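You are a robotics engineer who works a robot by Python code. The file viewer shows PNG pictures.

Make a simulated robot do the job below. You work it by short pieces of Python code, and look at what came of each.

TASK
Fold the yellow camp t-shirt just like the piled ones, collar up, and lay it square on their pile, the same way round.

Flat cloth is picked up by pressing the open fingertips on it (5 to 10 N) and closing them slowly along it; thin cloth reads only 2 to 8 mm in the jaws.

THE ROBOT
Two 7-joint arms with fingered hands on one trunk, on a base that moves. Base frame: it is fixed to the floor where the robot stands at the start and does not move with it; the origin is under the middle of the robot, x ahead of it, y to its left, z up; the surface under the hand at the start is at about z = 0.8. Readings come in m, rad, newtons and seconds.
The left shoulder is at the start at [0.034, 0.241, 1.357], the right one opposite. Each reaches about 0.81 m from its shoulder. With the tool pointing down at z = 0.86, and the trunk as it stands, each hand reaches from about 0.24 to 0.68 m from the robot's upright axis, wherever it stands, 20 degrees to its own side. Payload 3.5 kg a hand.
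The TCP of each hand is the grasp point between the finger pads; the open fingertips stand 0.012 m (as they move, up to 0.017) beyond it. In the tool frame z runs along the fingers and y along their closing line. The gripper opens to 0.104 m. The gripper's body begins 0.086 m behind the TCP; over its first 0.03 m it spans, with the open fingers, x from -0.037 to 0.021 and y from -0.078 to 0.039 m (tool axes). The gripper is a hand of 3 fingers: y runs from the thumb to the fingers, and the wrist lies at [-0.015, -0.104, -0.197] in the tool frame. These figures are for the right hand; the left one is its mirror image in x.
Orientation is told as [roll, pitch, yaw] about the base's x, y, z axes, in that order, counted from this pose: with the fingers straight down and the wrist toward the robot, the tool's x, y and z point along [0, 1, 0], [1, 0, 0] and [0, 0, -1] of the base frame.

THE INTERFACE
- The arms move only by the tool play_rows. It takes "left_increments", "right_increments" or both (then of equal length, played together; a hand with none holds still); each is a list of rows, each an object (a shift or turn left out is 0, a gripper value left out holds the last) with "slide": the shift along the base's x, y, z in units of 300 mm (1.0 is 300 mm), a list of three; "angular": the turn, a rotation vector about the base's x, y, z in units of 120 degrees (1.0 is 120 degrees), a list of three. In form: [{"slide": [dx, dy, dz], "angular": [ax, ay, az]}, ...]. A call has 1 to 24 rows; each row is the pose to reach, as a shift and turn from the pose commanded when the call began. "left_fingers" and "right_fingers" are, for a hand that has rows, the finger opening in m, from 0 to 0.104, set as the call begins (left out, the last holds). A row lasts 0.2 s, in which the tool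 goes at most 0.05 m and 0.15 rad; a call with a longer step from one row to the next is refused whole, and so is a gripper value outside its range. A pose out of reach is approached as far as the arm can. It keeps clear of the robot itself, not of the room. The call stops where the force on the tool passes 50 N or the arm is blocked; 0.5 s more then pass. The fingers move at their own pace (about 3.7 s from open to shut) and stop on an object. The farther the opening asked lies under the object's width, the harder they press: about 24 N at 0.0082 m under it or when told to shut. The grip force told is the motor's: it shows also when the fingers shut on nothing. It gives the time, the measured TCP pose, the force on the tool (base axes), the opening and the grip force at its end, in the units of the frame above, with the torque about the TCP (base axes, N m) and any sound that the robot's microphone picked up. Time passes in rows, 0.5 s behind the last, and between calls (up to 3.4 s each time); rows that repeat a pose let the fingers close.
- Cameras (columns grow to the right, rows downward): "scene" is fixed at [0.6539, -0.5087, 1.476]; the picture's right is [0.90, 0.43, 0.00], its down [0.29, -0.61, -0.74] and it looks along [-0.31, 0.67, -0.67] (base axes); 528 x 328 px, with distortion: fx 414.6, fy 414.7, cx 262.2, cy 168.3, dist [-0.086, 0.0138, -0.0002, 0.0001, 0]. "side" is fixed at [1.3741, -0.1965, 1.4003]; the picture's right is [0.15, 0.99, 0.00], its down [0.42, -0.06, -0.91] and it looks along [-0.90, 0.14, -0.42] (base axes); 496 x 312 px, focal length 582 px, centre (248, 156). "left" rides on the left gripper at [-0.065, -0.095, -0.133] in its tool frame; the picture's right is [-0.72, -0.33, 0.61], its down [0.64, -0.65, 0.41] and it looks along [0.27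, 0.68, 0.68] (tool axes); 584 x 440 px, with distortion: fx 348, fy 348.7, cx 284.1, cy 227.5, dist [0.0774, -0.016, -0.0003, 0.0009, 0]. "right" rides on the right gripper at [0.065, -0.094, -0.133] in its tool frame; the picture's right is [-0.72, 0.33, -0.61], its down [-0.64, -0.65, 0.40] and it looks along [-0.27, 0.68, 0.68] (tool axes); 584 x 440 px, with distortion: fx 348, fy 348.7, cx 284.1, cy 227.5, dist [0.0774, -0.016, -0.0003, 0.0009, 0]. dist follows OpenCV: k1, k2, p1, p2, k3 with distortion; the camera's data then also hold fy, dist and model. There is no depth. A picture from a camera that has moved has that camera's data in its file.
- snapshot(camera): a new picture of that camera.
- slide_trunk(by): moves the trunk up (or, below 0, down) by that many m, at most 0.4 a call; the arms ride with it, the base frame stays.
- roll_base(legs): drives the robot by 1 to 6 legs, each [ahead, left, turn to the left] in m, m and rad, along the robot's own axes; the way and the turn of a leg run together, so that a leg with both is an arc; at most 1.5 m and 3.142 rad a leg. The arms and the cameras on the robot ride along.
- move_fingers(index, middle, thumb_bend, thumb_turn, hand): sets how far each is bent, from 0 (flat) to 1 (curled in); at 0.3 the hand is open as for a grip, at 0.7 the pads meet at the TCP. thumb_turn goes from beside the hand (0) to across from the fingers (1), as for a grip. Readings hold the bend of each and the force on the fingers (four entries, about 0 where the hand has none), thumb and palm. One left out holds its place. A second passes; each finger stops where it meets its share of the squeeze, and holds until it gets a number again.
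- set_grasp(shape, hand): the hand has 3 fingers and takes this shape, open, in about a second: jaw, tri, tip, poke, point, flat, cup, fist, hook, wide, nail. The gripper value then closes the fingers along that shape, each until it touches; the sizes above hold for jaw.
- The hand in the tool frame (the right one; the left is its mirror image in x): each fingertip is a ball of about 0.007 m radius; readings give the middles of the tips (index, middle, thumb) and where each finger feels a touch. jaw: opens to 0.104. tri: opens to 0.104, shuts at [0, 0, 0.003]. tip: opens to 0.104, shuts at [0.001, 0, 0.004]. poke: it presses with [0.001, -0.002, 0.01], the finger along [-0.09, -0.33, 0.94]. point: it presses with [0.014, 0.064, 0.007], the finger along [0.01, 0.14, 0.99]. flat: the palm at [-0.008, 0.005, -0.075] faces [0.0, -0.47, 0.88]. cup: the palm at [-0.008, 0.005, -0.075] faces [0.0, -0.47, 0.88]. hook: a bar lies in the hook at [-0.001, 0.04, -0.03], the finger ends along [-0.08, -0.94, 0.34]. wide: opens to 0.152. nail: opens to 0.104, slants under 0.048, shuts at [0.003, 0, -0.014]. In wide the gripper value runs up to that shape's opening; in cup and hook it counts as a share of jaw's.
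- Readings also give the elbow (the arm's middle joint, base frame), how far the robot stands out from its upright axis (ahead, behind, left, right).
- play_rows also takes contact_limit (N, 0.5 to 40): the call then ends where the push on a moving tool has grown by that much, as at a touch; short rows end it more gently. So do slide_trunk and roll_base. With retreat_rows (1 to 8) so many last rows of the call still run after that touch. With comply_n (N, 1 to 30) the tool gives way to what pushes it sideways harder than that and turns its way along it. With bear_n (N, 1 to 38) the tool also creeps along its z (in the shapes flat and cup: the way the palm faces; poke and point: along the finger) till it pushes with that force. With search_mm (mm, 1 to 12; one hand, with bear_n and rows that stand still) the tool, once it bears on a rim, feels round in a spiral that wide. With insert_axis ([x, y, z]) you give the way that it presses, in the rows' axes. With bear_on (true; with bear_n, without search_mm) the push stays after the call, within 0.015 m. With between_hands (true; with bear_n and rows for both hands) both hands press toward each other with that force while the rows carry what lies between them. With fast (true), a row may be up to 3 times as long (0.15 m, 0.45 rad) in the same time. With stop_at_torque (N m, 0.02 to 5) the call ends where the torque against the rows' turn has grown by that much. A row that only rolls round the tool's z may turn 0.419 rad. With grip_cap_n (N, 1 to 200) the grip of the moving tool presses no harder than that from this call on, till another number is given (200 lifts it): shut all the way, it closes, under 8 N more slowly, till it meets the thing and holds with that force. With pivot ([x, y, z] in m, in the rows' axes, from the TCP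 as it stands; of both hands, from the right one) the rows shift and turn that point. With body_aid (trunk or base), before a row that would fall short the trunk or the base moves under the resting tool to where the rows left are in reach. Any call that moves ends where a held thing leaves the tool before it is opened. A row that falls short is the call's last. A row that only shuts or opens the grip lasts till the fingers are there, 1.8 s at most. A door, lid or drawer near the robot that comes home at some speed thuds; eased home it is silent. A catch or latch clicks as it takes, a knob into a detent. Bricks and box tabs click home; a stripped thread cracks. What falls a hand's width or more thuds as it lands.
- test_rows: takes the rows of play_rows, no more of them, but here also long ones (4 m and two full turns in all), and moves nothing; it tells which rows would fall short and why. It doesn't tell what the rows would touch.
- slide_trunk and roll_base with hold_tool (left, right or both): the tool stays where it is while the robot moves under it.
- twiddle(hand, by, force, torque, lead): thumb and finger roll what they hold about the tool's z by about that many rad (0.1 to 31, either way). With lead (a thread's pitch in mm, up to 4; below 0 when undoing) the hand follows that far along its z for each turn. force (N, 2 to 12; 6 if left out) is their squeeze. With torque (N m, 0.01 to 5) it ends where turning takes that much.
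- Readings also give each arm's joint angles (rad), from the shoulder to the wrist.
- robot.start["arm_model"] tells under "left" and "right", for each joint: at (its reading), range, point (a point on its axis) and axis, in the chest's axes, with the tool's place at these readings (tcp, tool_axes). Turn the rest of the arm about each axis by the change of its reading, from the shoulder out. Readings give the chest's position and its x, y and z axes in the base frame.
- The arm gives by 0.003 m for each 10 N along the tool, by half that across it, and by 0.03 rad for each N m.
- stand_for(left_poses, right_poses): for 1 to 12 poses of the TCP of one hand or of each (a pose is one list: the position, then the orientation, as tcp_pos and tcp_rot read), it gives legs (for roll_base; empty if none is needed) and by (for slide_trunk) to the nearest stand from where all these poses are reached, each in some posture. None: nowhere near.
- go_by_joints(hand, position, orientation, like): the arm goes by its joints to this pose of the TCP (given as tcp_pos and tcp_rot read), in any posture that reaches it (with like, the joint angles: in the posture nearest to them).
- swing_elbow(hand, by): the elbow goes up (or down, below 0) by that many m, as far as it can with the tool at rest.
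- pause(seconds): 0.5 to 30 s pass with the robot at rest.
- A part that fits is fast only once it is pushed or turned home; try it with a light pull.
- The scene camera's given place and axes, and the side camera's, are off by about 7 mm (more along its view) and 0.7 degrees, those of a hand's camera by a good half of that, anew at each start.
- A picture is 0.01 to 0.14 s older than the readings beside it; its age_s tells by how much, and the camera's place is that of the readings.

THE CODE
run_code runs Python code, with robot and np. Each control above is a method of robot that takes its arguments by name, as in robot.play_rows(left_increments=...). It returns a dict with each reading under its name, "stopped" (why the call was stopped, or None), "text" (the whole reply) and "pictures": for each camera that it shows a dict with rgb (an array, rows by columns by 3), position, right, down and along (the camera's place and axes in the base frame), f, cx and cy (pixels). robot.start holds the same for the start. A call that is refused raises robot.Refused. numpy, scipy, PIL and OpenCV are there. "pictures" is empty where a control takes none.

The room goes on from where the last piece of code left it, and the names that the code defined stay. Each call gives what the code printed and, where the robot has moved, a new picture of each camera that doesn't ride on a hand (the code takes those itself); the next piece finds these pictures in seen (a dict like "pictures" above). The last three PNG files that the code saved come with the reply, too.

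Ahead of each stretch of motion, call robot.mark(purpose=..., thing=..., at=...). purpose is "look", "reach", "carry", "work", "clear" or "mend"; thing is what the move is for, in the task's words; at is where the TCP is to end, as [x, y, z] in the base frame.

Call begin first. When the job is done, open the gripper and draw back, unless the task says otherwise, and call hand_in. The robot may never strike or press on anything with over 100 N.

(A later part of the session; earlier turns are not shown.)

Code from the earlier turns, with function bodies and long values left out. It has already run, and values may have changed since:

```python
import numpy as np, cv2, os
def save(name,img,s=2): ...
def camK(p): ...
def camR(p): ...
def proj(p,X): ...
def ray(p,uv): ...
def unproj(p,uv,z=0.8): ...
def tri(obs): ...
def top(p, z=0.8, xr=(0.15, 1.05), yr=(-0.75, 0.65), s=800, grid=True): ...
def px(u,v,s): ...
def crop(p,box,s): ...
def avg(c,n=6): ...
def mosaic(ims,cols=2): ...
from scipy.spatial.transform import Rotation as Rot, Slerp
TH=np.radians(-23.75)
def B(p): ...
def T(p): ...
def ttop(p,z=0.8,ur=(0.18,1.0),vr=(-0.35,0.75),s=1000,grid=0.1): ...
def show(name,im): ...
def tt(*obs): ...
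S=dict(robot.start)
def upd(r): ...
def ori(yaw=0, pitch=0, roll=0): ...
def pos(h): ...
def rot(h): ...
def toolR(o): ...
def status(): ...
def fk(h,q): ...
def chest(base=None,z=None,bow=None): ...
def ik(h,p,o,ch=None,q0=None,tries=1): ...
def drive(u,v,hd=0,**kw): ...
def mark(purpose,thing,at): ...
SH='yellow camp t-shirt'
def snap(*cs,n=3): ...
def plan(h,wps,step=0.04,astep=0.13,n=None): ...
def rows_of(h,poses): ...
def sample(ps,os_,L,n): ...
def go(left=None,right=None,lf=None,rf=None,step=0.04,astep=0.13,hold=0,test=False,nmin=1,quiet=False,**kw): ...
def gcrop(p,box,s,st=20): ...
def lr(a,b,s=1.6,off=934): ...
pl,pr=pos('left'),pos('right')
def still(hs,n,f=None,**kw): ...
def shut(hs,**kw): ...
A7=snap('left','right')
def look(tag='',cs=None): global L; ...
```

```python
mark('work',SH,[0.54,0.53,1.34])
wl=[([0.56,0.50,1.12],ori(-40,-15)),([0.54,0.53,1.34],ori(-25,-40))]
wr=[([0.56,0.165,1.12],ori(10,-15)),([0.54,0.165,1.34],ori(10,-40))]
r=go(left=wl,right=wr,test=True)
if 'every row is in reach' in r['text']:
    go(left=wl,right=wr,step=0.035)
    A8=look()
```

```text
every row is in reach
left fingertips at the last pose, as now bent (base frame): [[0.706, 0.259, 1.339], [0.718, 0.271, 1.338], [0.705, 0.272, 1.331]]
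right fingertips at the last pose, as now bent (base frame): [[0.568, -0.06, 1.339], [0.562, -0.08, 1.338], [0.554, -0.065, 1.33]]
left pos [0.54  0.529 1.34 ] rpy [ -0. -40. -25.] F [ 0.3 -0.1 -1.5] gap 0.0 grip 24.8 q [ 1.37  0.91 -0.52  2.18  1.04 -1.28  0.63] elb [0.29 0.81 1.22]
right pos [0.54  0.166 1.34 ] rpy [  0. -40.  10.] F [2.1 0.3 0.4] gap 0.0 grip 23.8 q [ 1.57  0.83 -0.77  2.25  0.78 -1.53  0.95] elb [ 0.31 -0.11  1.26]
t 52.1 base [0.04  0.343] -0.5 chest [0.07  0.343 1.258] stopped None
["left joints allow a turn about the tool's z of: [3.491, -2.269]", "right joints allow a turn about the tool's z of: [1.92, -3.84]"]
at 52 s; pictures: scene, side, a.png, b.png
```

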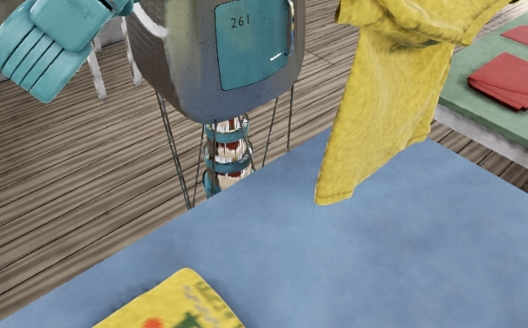

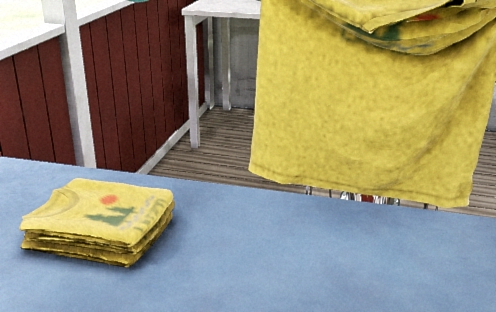

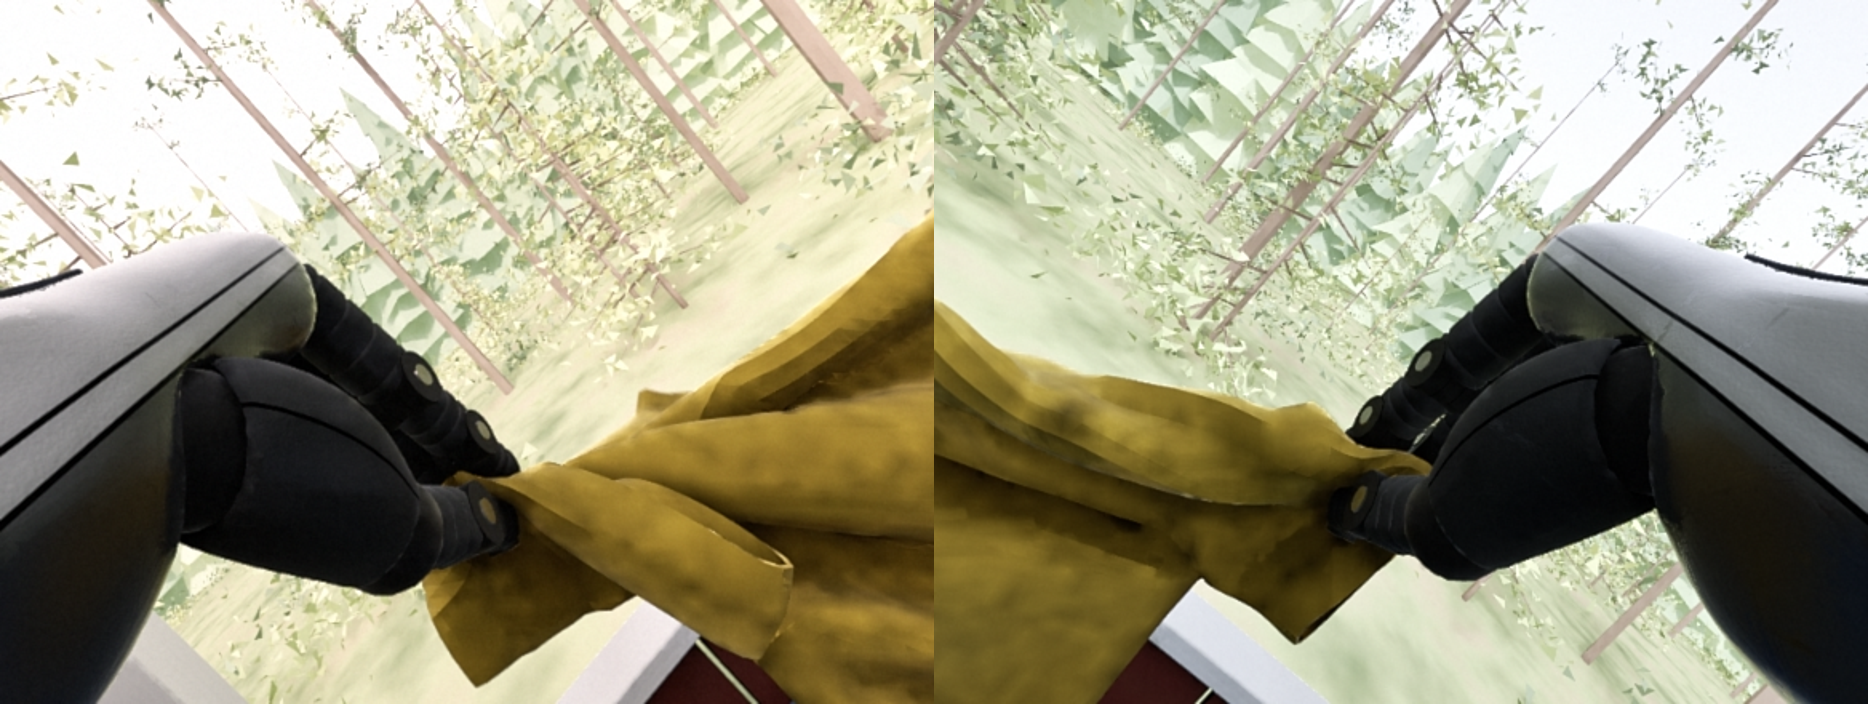

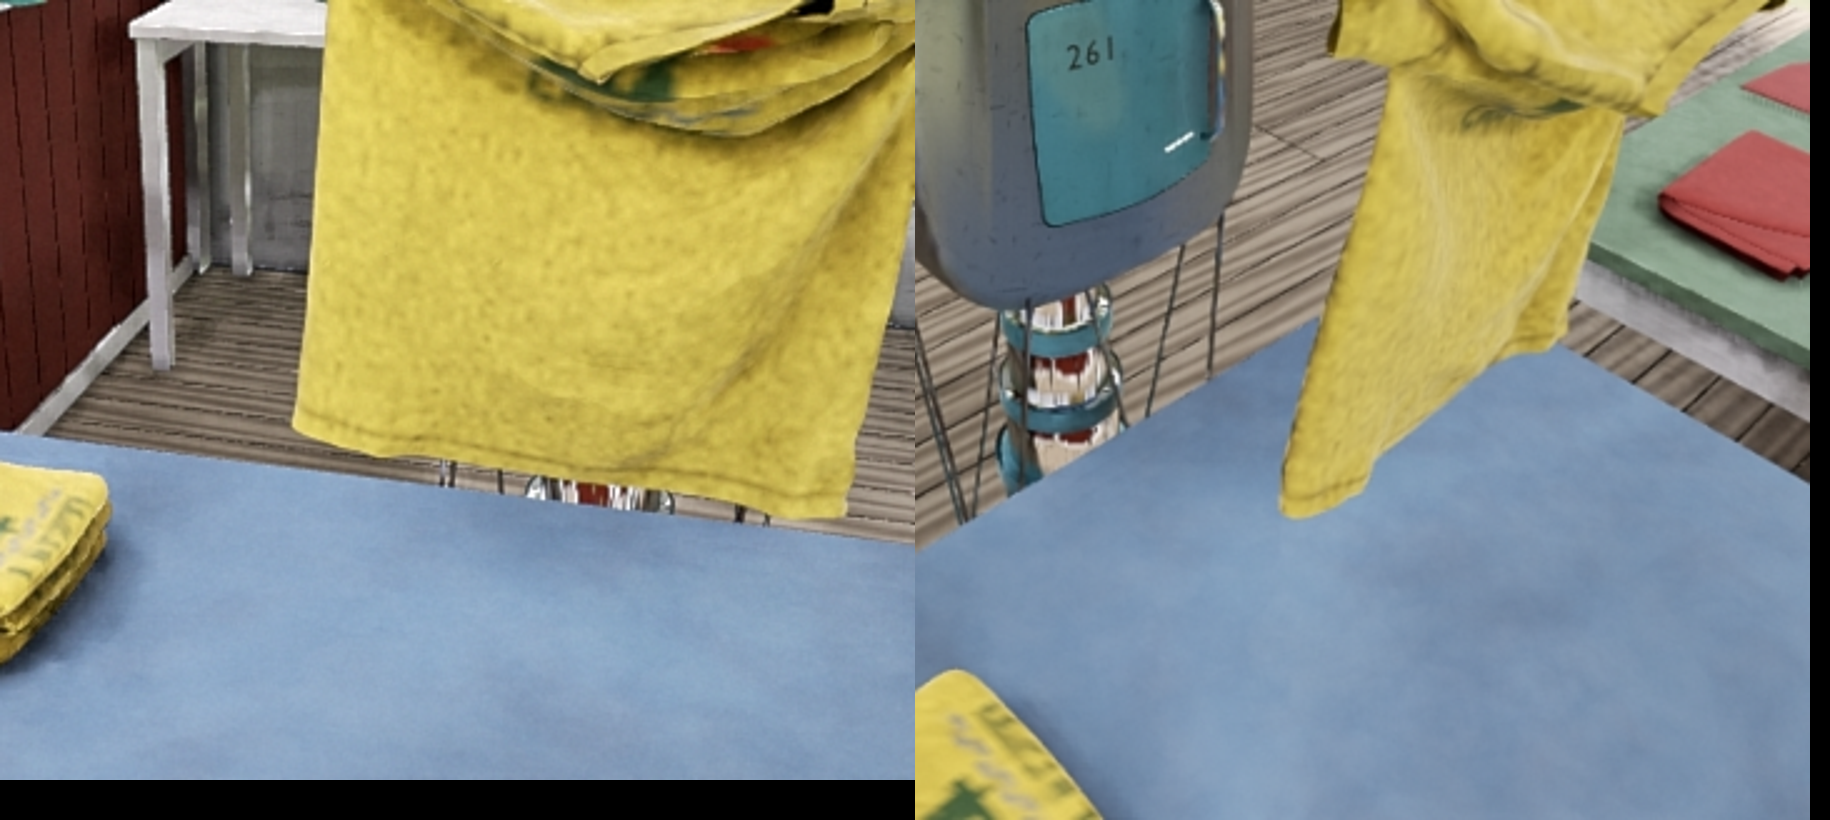

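```python
s_,c_=A8['side'],A8['scene']
def sc(a,b): return tt((s_,[130+a[0]/2.5,a[1]/2.5]),(c_,[170+(b[0]-915)/2.5,b[1]/2.5]))
print('hem R',sc((293,431),(1283,516)),'hem L',sc((846,516),(1562,345)))
print('collar R',sc((597,83),(1655,118)))
mark('work',SH,[0.54,0.57,1.30])
go(left=[([0.54,0.57,1.30],ori(-20,-35))],right=[([0.54,0.125,1.30],ori(10,-35))],step=0.012,contact_limit=5)
A9=look()
```

```text
hem R (array([0.525, 0.156, 0.984]), array([0.003, 0.003])) hem L (array([0.527, 0.492, 0.963]), array([0.007, 0.007]))
collar R (array([0.602, 0.332, 1.234]), array([0., 0.]))
left pos [0.54 0.57 1.3 ] rpy [  0. -35. -20.] F [ 0.5 -1.1 -0.7] gap 0.0 grip 23.9 q [ 1.27  1.03 -0.5   2.21  1.04 -1.28  0.64] elb [0.26 0.83 1.22]
right pos [0.54  0.125 1.3  ] rpy [ -0. -35.  10.] F [1.5 0.3 0.5] gap 0.0 grip 24.0 q [ 1.45  0.99 -0.72  2.28  0.86 -1.43  0.89] elb [ 0.27 -0.14  1.24]
t 55.2 base [0.04  0.343] -0.5 chest [0.07  0.343 1.258] stopped None
["left joints allow a turn about the tool's z of: [3.491, -2.269]", "right joints allow a turn about the tool's z of: [1.92, -3.84]"]
at 56 s; pictures: scene, side, a.png, b.png
```

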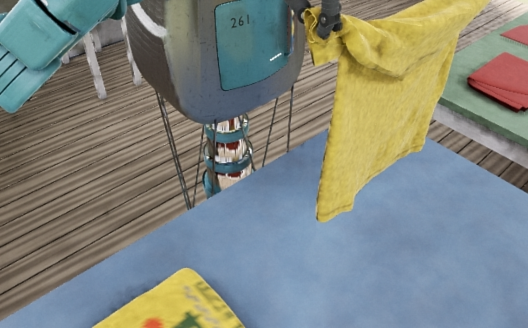

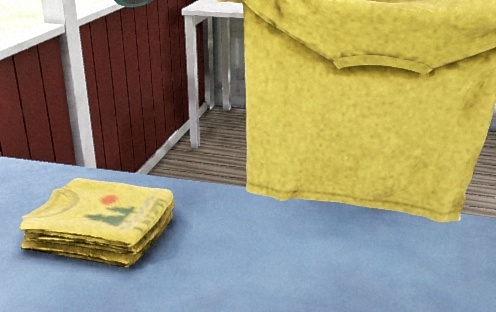

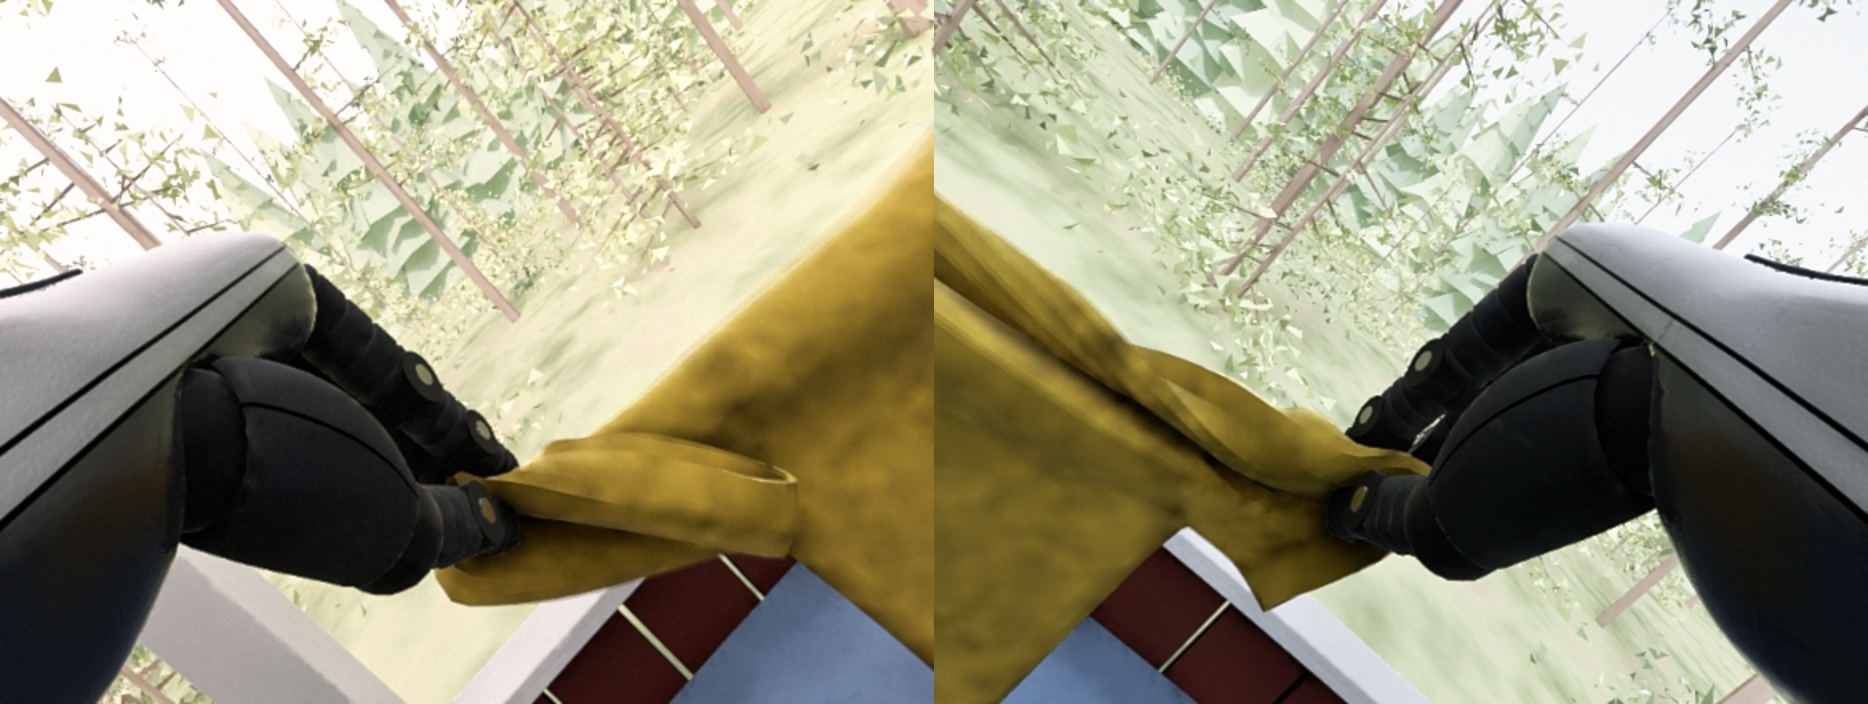

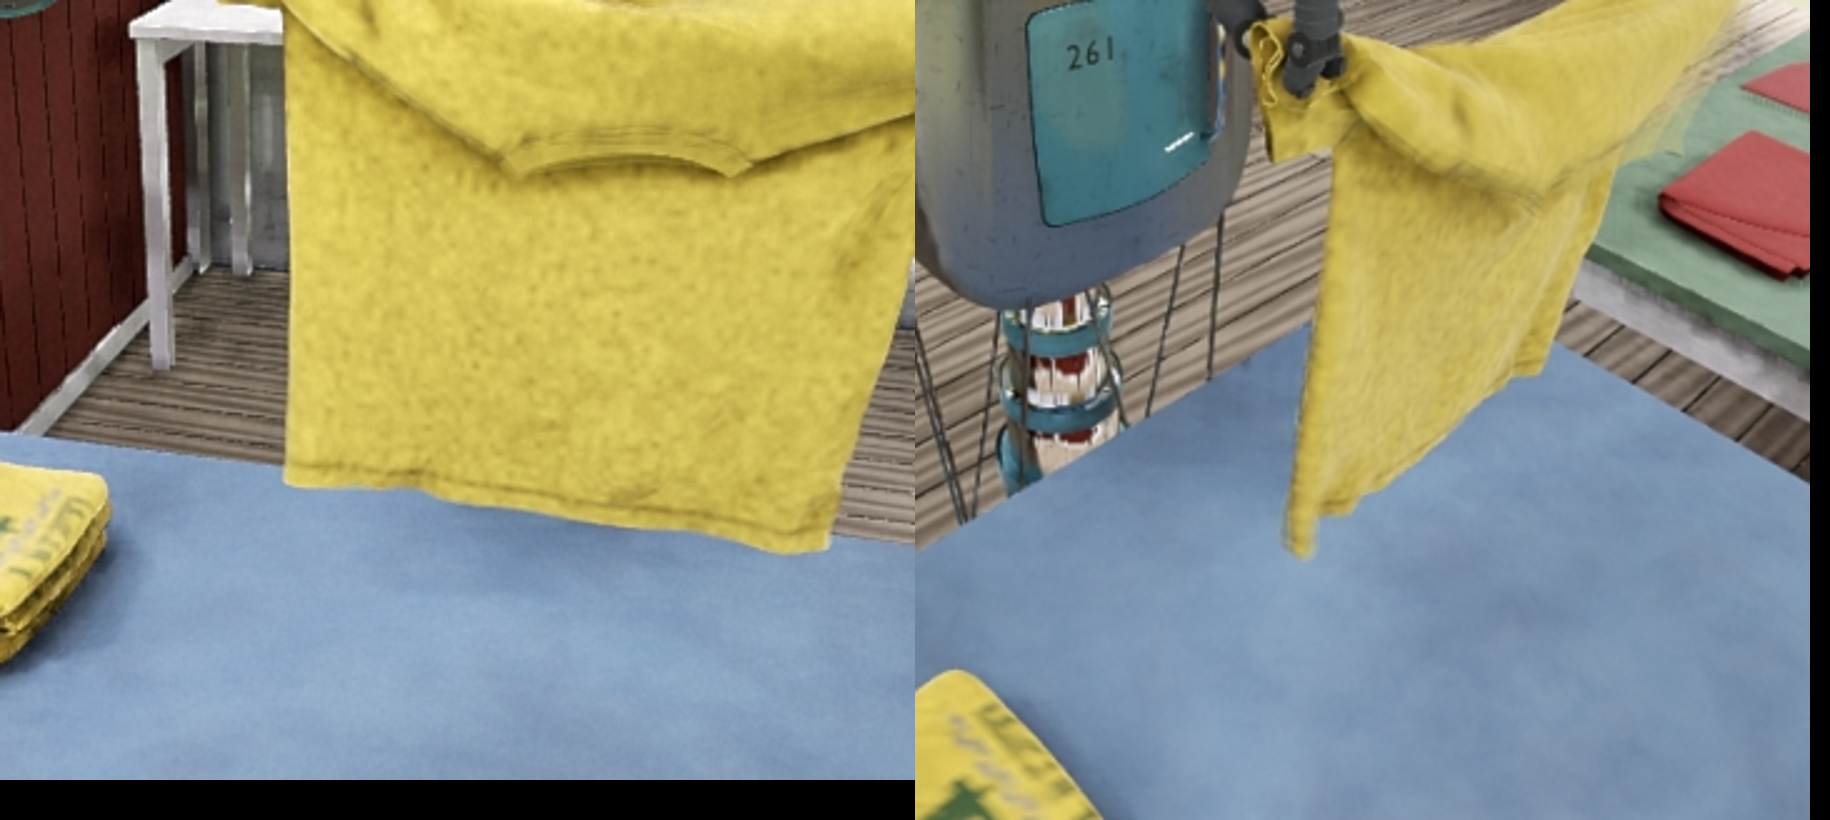

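```python
def basepose():
    b=S['robot x, y, heading'];p=T([b[0],b[1],0]);return np.array([p[0],p[1],np.degrees(b[2]-TH)])
def virt(base,wps,dz=0):
    cur=basepose();Rv=Rot.from_euler('z',cur[2]-base[2],degrees=True)
    return [(Rv.apply(np.array(p,float)-[base[0],base[1],0])+[cur[0],cur[1],-dz],Rv*o) for p,o in wps]
def vtest(base,left=None,right=None,dz=0):
    a={h+'_increments':rows_of(h,virt(base,w,dz)) for h,w in(('left',left),('right',right)) if w is not None}
    t=robot.test_rows(**a)['text'];print(base,[l for l in t.split('\n') if 'fingertips' not in l])
PHI=78;a_=np.array([np.cos(np.radians(PHI)),np.sin(np.radians(PHI)),0]);b_=np.array([a_[1],-a_[0],0])
Hc=np.array([0.45,0.125,0])
def lay(s,z,pit,half=0.222,yl=25,yr=62):
    c=Hc+s*a_+[0,0,z];return (c-half*b_,ori(yl,pit)),(c+half*b_,ori(yr,pit))
ph1=[lay(-0.04,1.22,-35),lay(-0.04,1.17,-35),lay(0.04,1.12,-32),lay(0.12,1.05,-30),lay(0.20,0.99,-28)]
ph2=[lay(0.20,0.99,-28),lay(0.28,0.95,-25),lay(0.36,0.92,-22),lay(0.30,0.85,-20),lay(0.37,0.825,-20)]
for b in[(-0.03,-0.13,50),(-0.02,-0.10,50),(-0.05,-0.12,45)]: vtest(b,[x[0] for x in ph1],[x[1] for x in ph1])
for b in[(0.03,0.12,50),(0.02,0.15,50),(0.0,0.14,55)]: vtest(b,[x[0] for x in ph2],[x[1] for x in ph2])
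L=look()
```

```text
(-0.03, -0.13, 50) ['left hand would fall short: row 1, 2, 3 (row 1: joint 4 at its end (1 is at the shoulder); short by 0.147 m and 0.035 rad; another posture of the arm reaches the last pose; with body_aid the robot looks for a place from which the rows are in reach)', 'right hand would fall short: row 5 (row 5: the arm is stretched; short by 0.006 m and 0.0 rad; the last pose is in reach with the trunk moved by -0.15 m; with body_aid the robot looks for a place from which the rows are in reach)']
(-0.02, -0.1, 50) ['left hand would fall short: row 1, 2, 3, 4 (row 1: joint 4 at its end (1 is at the shoulder); short by 0.19 m and 0.052 rad; another posture of the arm reaches the last pose; with body_aid the robot looks for a place from which the rows are in reach)']
(-0.05, -0.12, 45) ['left hand would fall short: row 1, 2, 3 (row 1: joint 4 at its end (1 is at the shoulder); short by 0.138 m and 0.0 rad; another posture of the arm reaches the last pose; with body_aid the robot looks for a place from which the rows are in reach)', 'right hand would fall short: row 5 (row 5: the arm is stretched; short by 0.044 m and 0.017 rad; the last pose is in reach with the trunk moved by -0.2 m; with body_aid the robot looks for a place from which the rows are in reach)']
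(0.03, 0.12, 50) ['left hand would fall short: row 1, 2 (row 1: joint 4 at its end (1 is at the shoulder); short by 0.3 m and 0.105 rad; another posture of the arm reaches the last pose; with body_aid the robot looks for a place from which the rows are in reach)', 'right hand would fall short: row 5 (row 5: the arm is stretched; short by 0.008 m and 0.0 rad; the last pose is in reach with the trunk moved by -0.1 m; with body_aid the robot looks for a place from which the rows are in reach)']
(0.02, 0.15, 50) ['left hand would fall short: row 1, 2 (row 1: joint 4 at its end (1 is at the shoulder); short by 0.326 m and 0.105 rad; another posture of the arm reaches the last pose; with body_aid the robot looks for a place from which the rows are in reach)']
(0.0, 0.14, 55) ['left hand would fall short: row 1, 2 (row 1: joint 4 at its end (1 is at the shoulder); short by 0.322 m and 0.157 rad; another posture of the arm reaches the last pose; with body_aid the robot looks for a place from which the rows are in reach)', 'right hand would fall short: row 5 (row 5: the arm is stretched; short by 0.006 m and 0.0 rad; the last pose is in reach with the trunk moved by -0.1 m; with body_aid the robot looks for a place from which the rows are in reach)']
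at 57 s; pictures: scene, side, a.png, b.png
```

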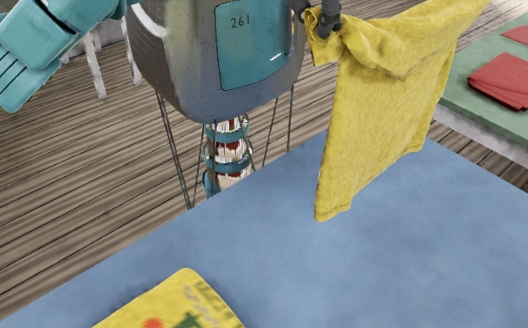

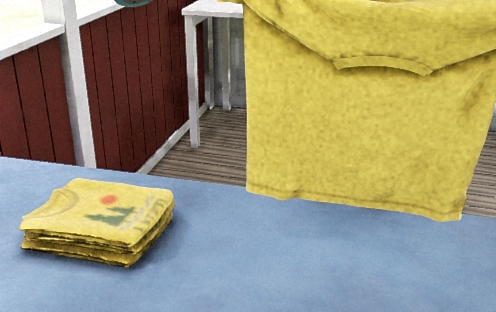

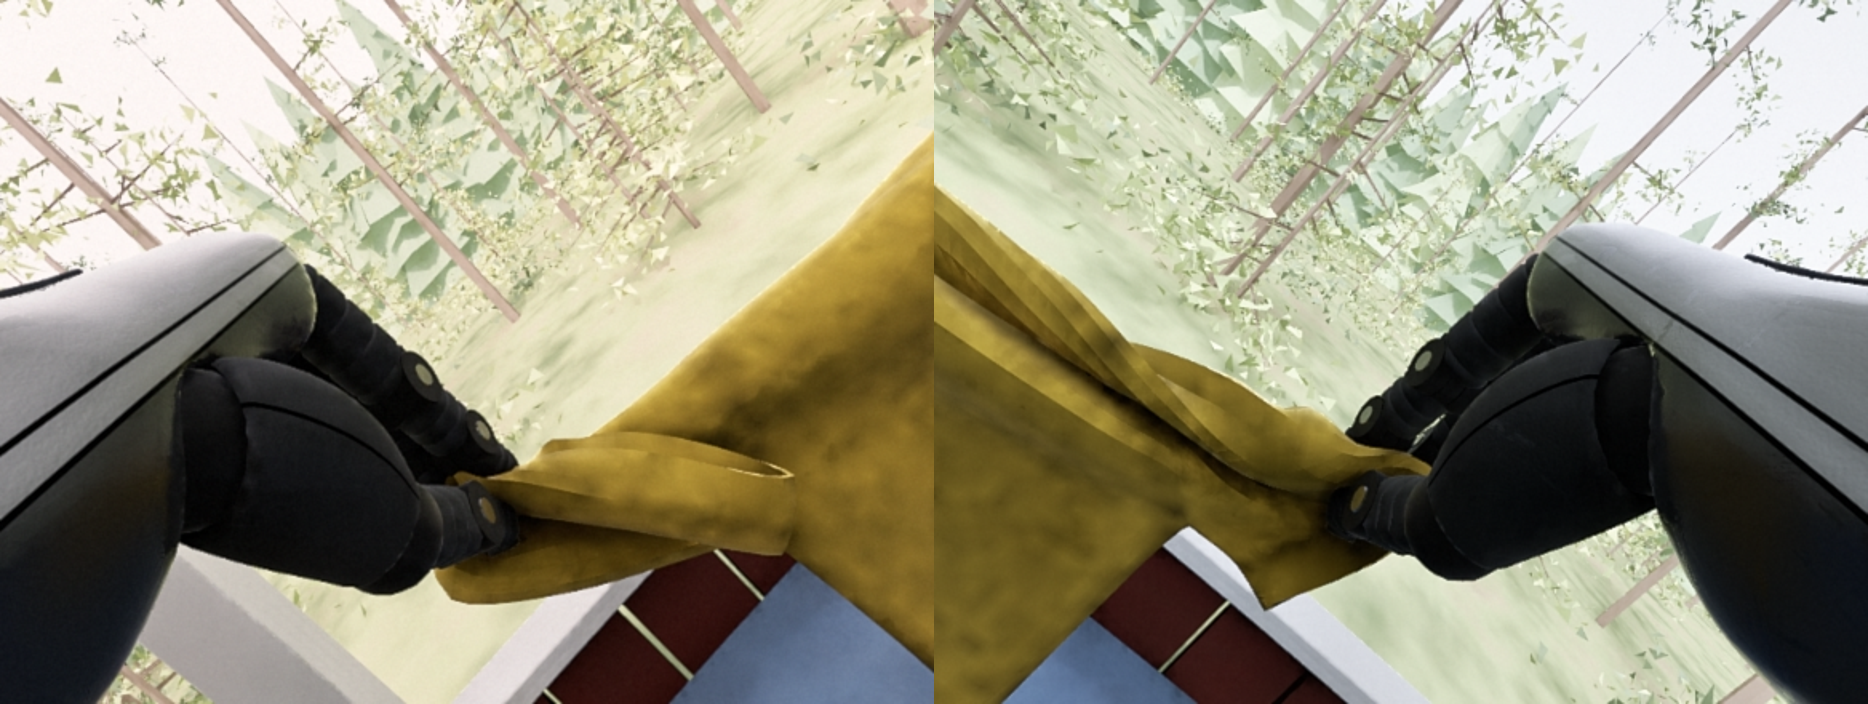

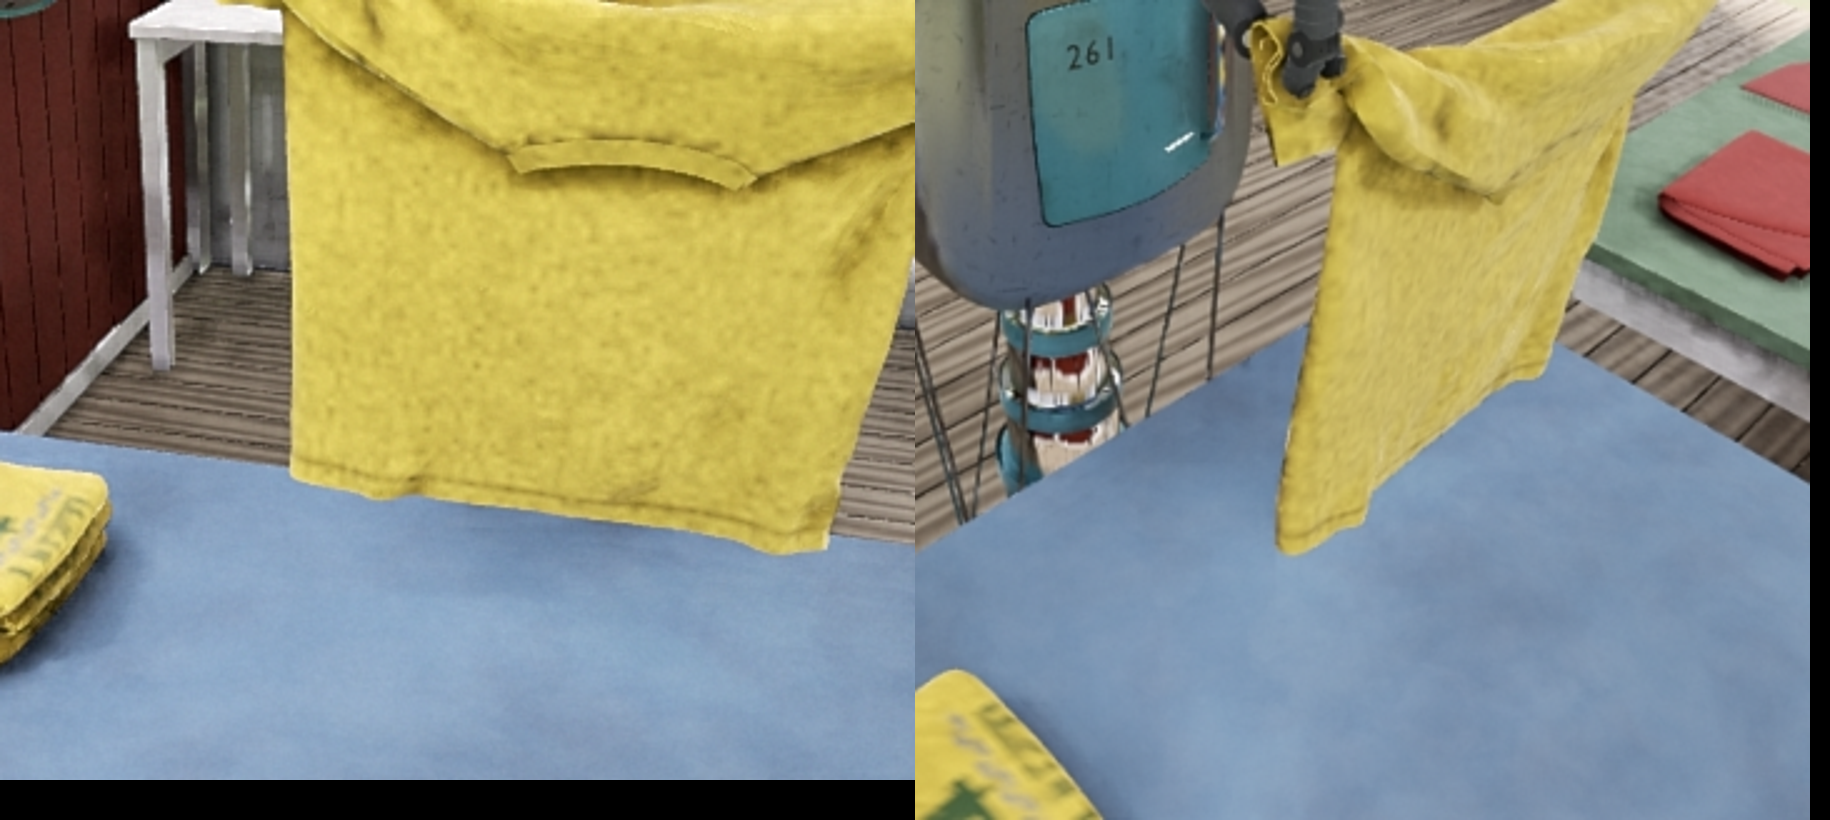

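```python
def two(u,z,pit,vl=0.575,vr=0.13,yl=-20,yr=10): return ([u,vl,z],ori(yl,pit)),([u,vr,z],ori(yr,pit))
path=[two(0.265,1.20,-15),two(0.29,1.16,-14),two(0.40,1.06,-18),two(0.53,0.95,-25)]
vtest((-0.17,0.35,0),[x[0] for x in path],[x[1] for x in path])
vtest((-0.19,0.35,0),[x[0] for x in path],[x[1] for x in path])
p2=[two(0.53,0.95,-25),two(0.53,0.905,-22),two(0.50,0.86,-15),two(0.45,0.825,-5)]
vtest((-0.17,0.35,0),[x[0] for x in p2],[x[1] for x in p2])
```

```text
(-0.17, 0.35, 0) ['every row is in reach']
(-0.19, 0.35, 0) ['every row is in reach']
(-0.17, 0.35, 0) ['every row is in reach']
at 57 s; pictures: scene, side
```

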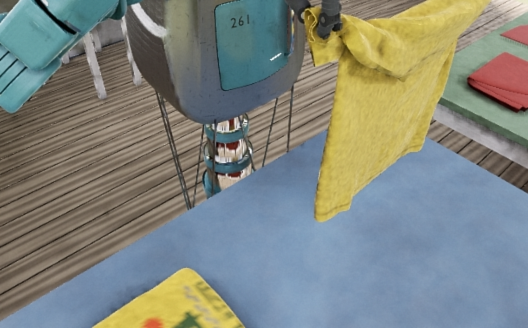

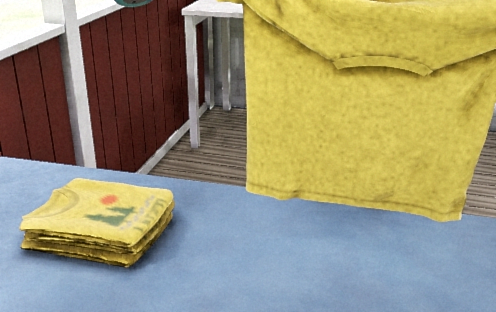

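```python
def two(u,z,pit,du=0,dz=0,vl=0.585,vr=0.14,yl=-20,yr=10): return ([u+du,vl,z+dz],ori(yl,pit)),([u,vr,z],ori(yr,pit))
mark('work',SH,[0.53,0.14,0.95])
drive(-0.17,0.355,0)
p0=[two(0.265,1.195,-15,0,0.02)]
go(left=[x[0] for x in p0],right=[x[1] for x in p0],step=0.02,quiet=True)
path=[two(0.29,1.155,-14,0,0.02),two(0.40,1.055,-18,0.005,0.015),two(0.525,0.945,-25,0.018,0.005)]
go(left=[x[0] for x in path],right=[x[1] for x in path],step=0.028)
A10=look()
```

```text
left pos [0.543 0.585 0.951] rpy [  0. -25. -20.] F [-0.4 -0.2 -0.1] gap 0.0 grip 24.3 q [ 1.02  0.51 -0.87  1.02  1.   -0.47 -0.08] elb [0.11 0.72 1.11]
right pos [0.525 0.14  0.946] rpy [  0. -25.  10.] F [ 0.9 -0.   0.6] gap 0.0 grip 24.0 q [ 1.02  0.58 -1.04  1.26  0.4  -0.57  0.73] elb [ 0.1  -0.03  1.11]
t 64.6 base [-0.172  0.351] 0.5 chest [-0.139  0.354  1.258] stopped None
["left joints allow a turn about the tool's z of: [0.0, 0.0]", "right joints allow a turn about the tool's z of: [1.745, -0.349]"]
at 65 s; pictures: scene, side, a.png, b.png
```

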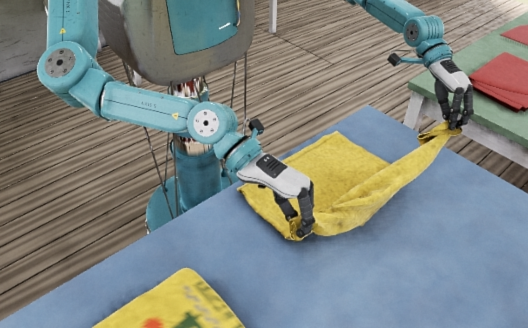

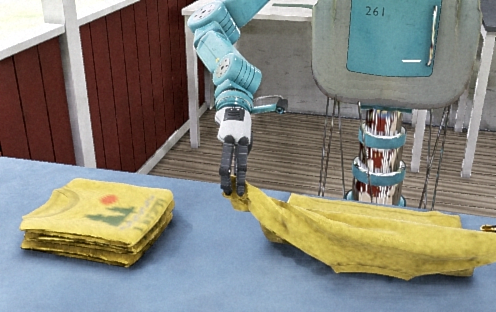

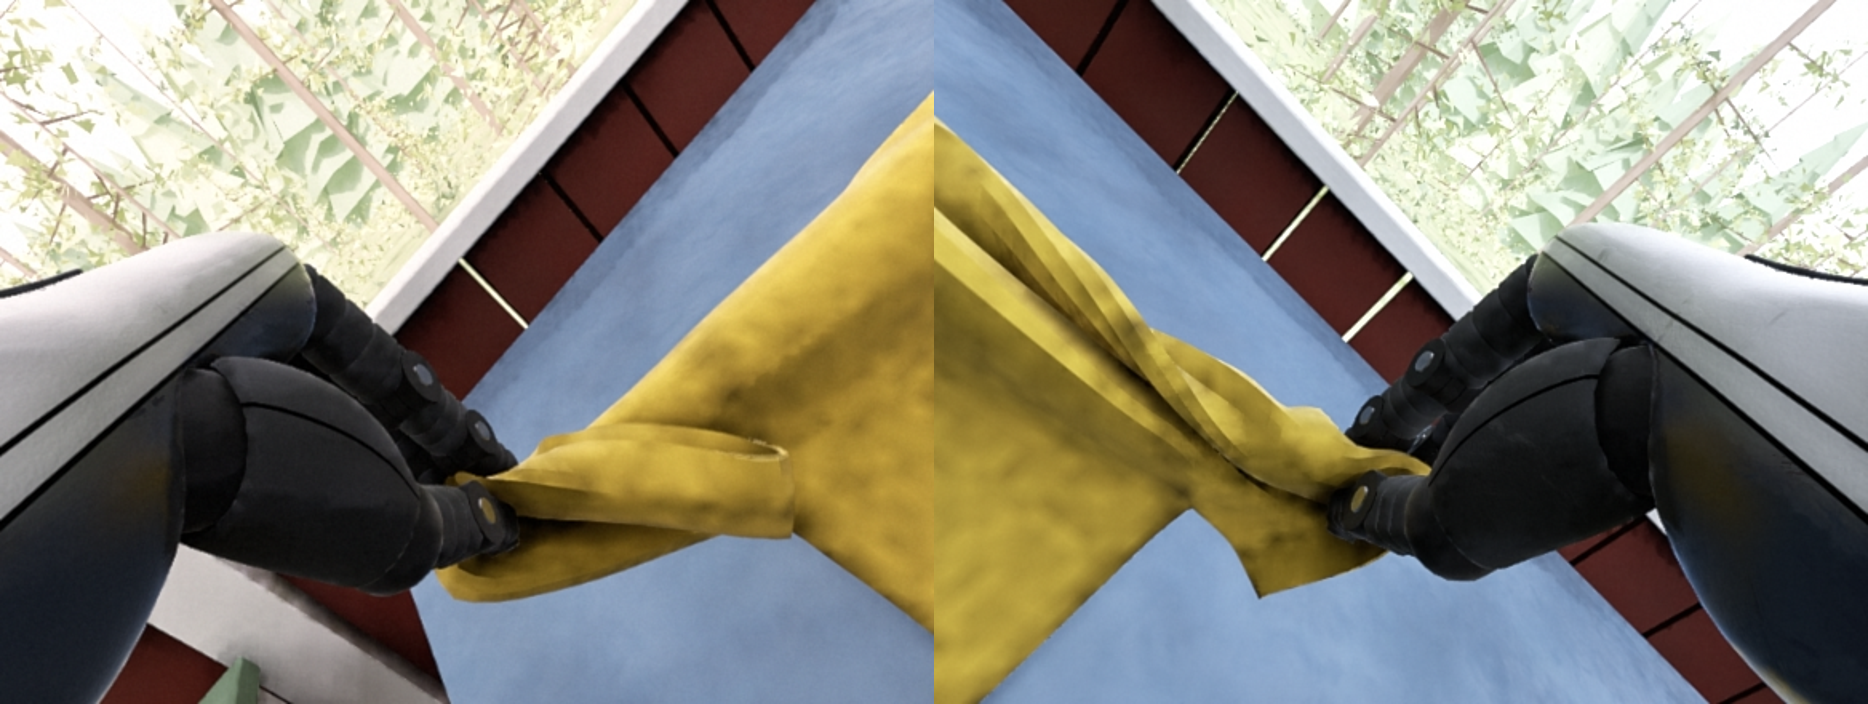

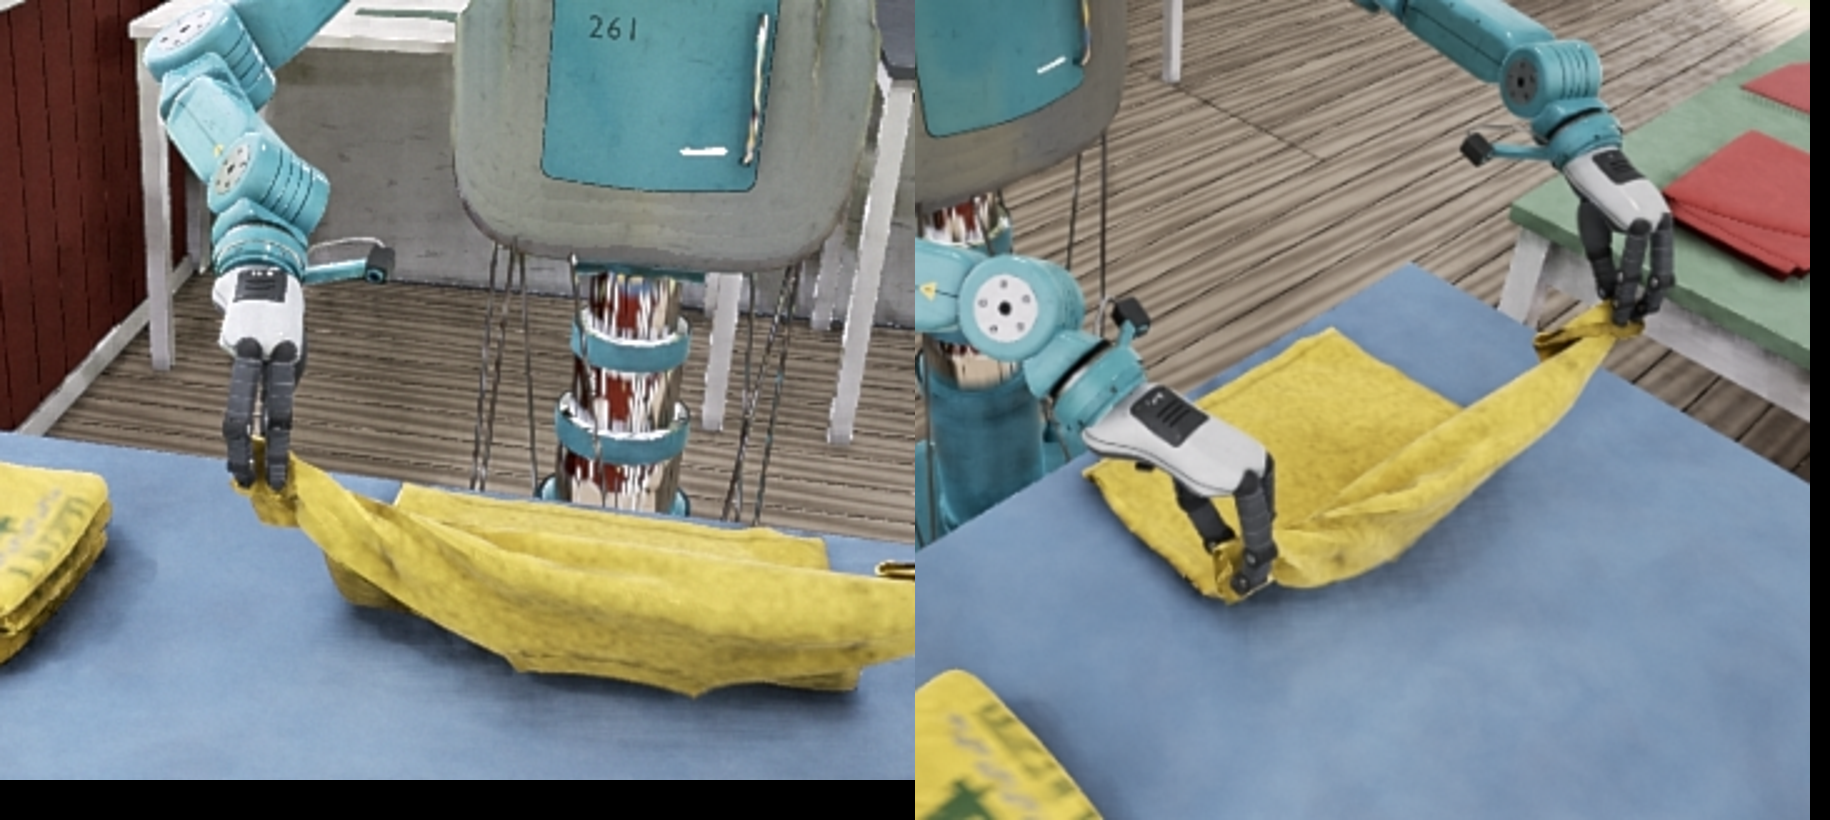

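```python
def atu(p,uv,u):
    r=T(ray(p,uv)[0]);o=T(p['position']);return np.round(o+r*(u-o[0])/r[0],3)
for u in(0.52,0.55):print(atu(A10['side'],[130+520/2.5,672/2.5],u),atu(A10['side'],[130+697/2.5,697/2.5],u))
mark('work',SH,[0.44,0.14,0.835])
path=[two(0.525,0.918,-23,0.018,0.002),two(0.505,0.895,-20,0.018),two(0.465,0.865,-15,0.018),two(0.44,0.835,-10,0.018)]
go(left=[x[0] for x in path],right=[x[1] for x in path],step=0.015)
A11=look()
```

```text
[0.52  0.311 0.818] [0.52  0.425 0.82 ]
[0.55  0.313 0.84 ] [0.55  0.423 0.841]
left pos [0.459 0.585 0.834] rpy [  0. -10. -20.] F [ 0.2 -0.2 -0.3] gap 0.0 grip 23.6 q [ 0.86  0.56 -0.95  1.14  0.83 -0.58  0.12] elb [0.08 0.74 1.07]
right pos [0.44  0.14  0.834] rpy [ -1. -10.  10.] F [0.7 0.2 1. ] gap 0.0 grip 23.8 q [ 0.87  0.62 -1.11  1.35  0.42 -0.7   0.77] elb [ 0.08 -0.04  1.08]
t 67.7 base [-0.172  0.351] 0.5 chest [-0.139  0.354  1.257] stopped None
["left joints allow a turn about the tool's z of: [0.175, -1.745]", "right joints allow a turn about the tool's z of: [1.745, -0.349]"]
at 68 s; pictures: scene, side, a.png, b.png
```

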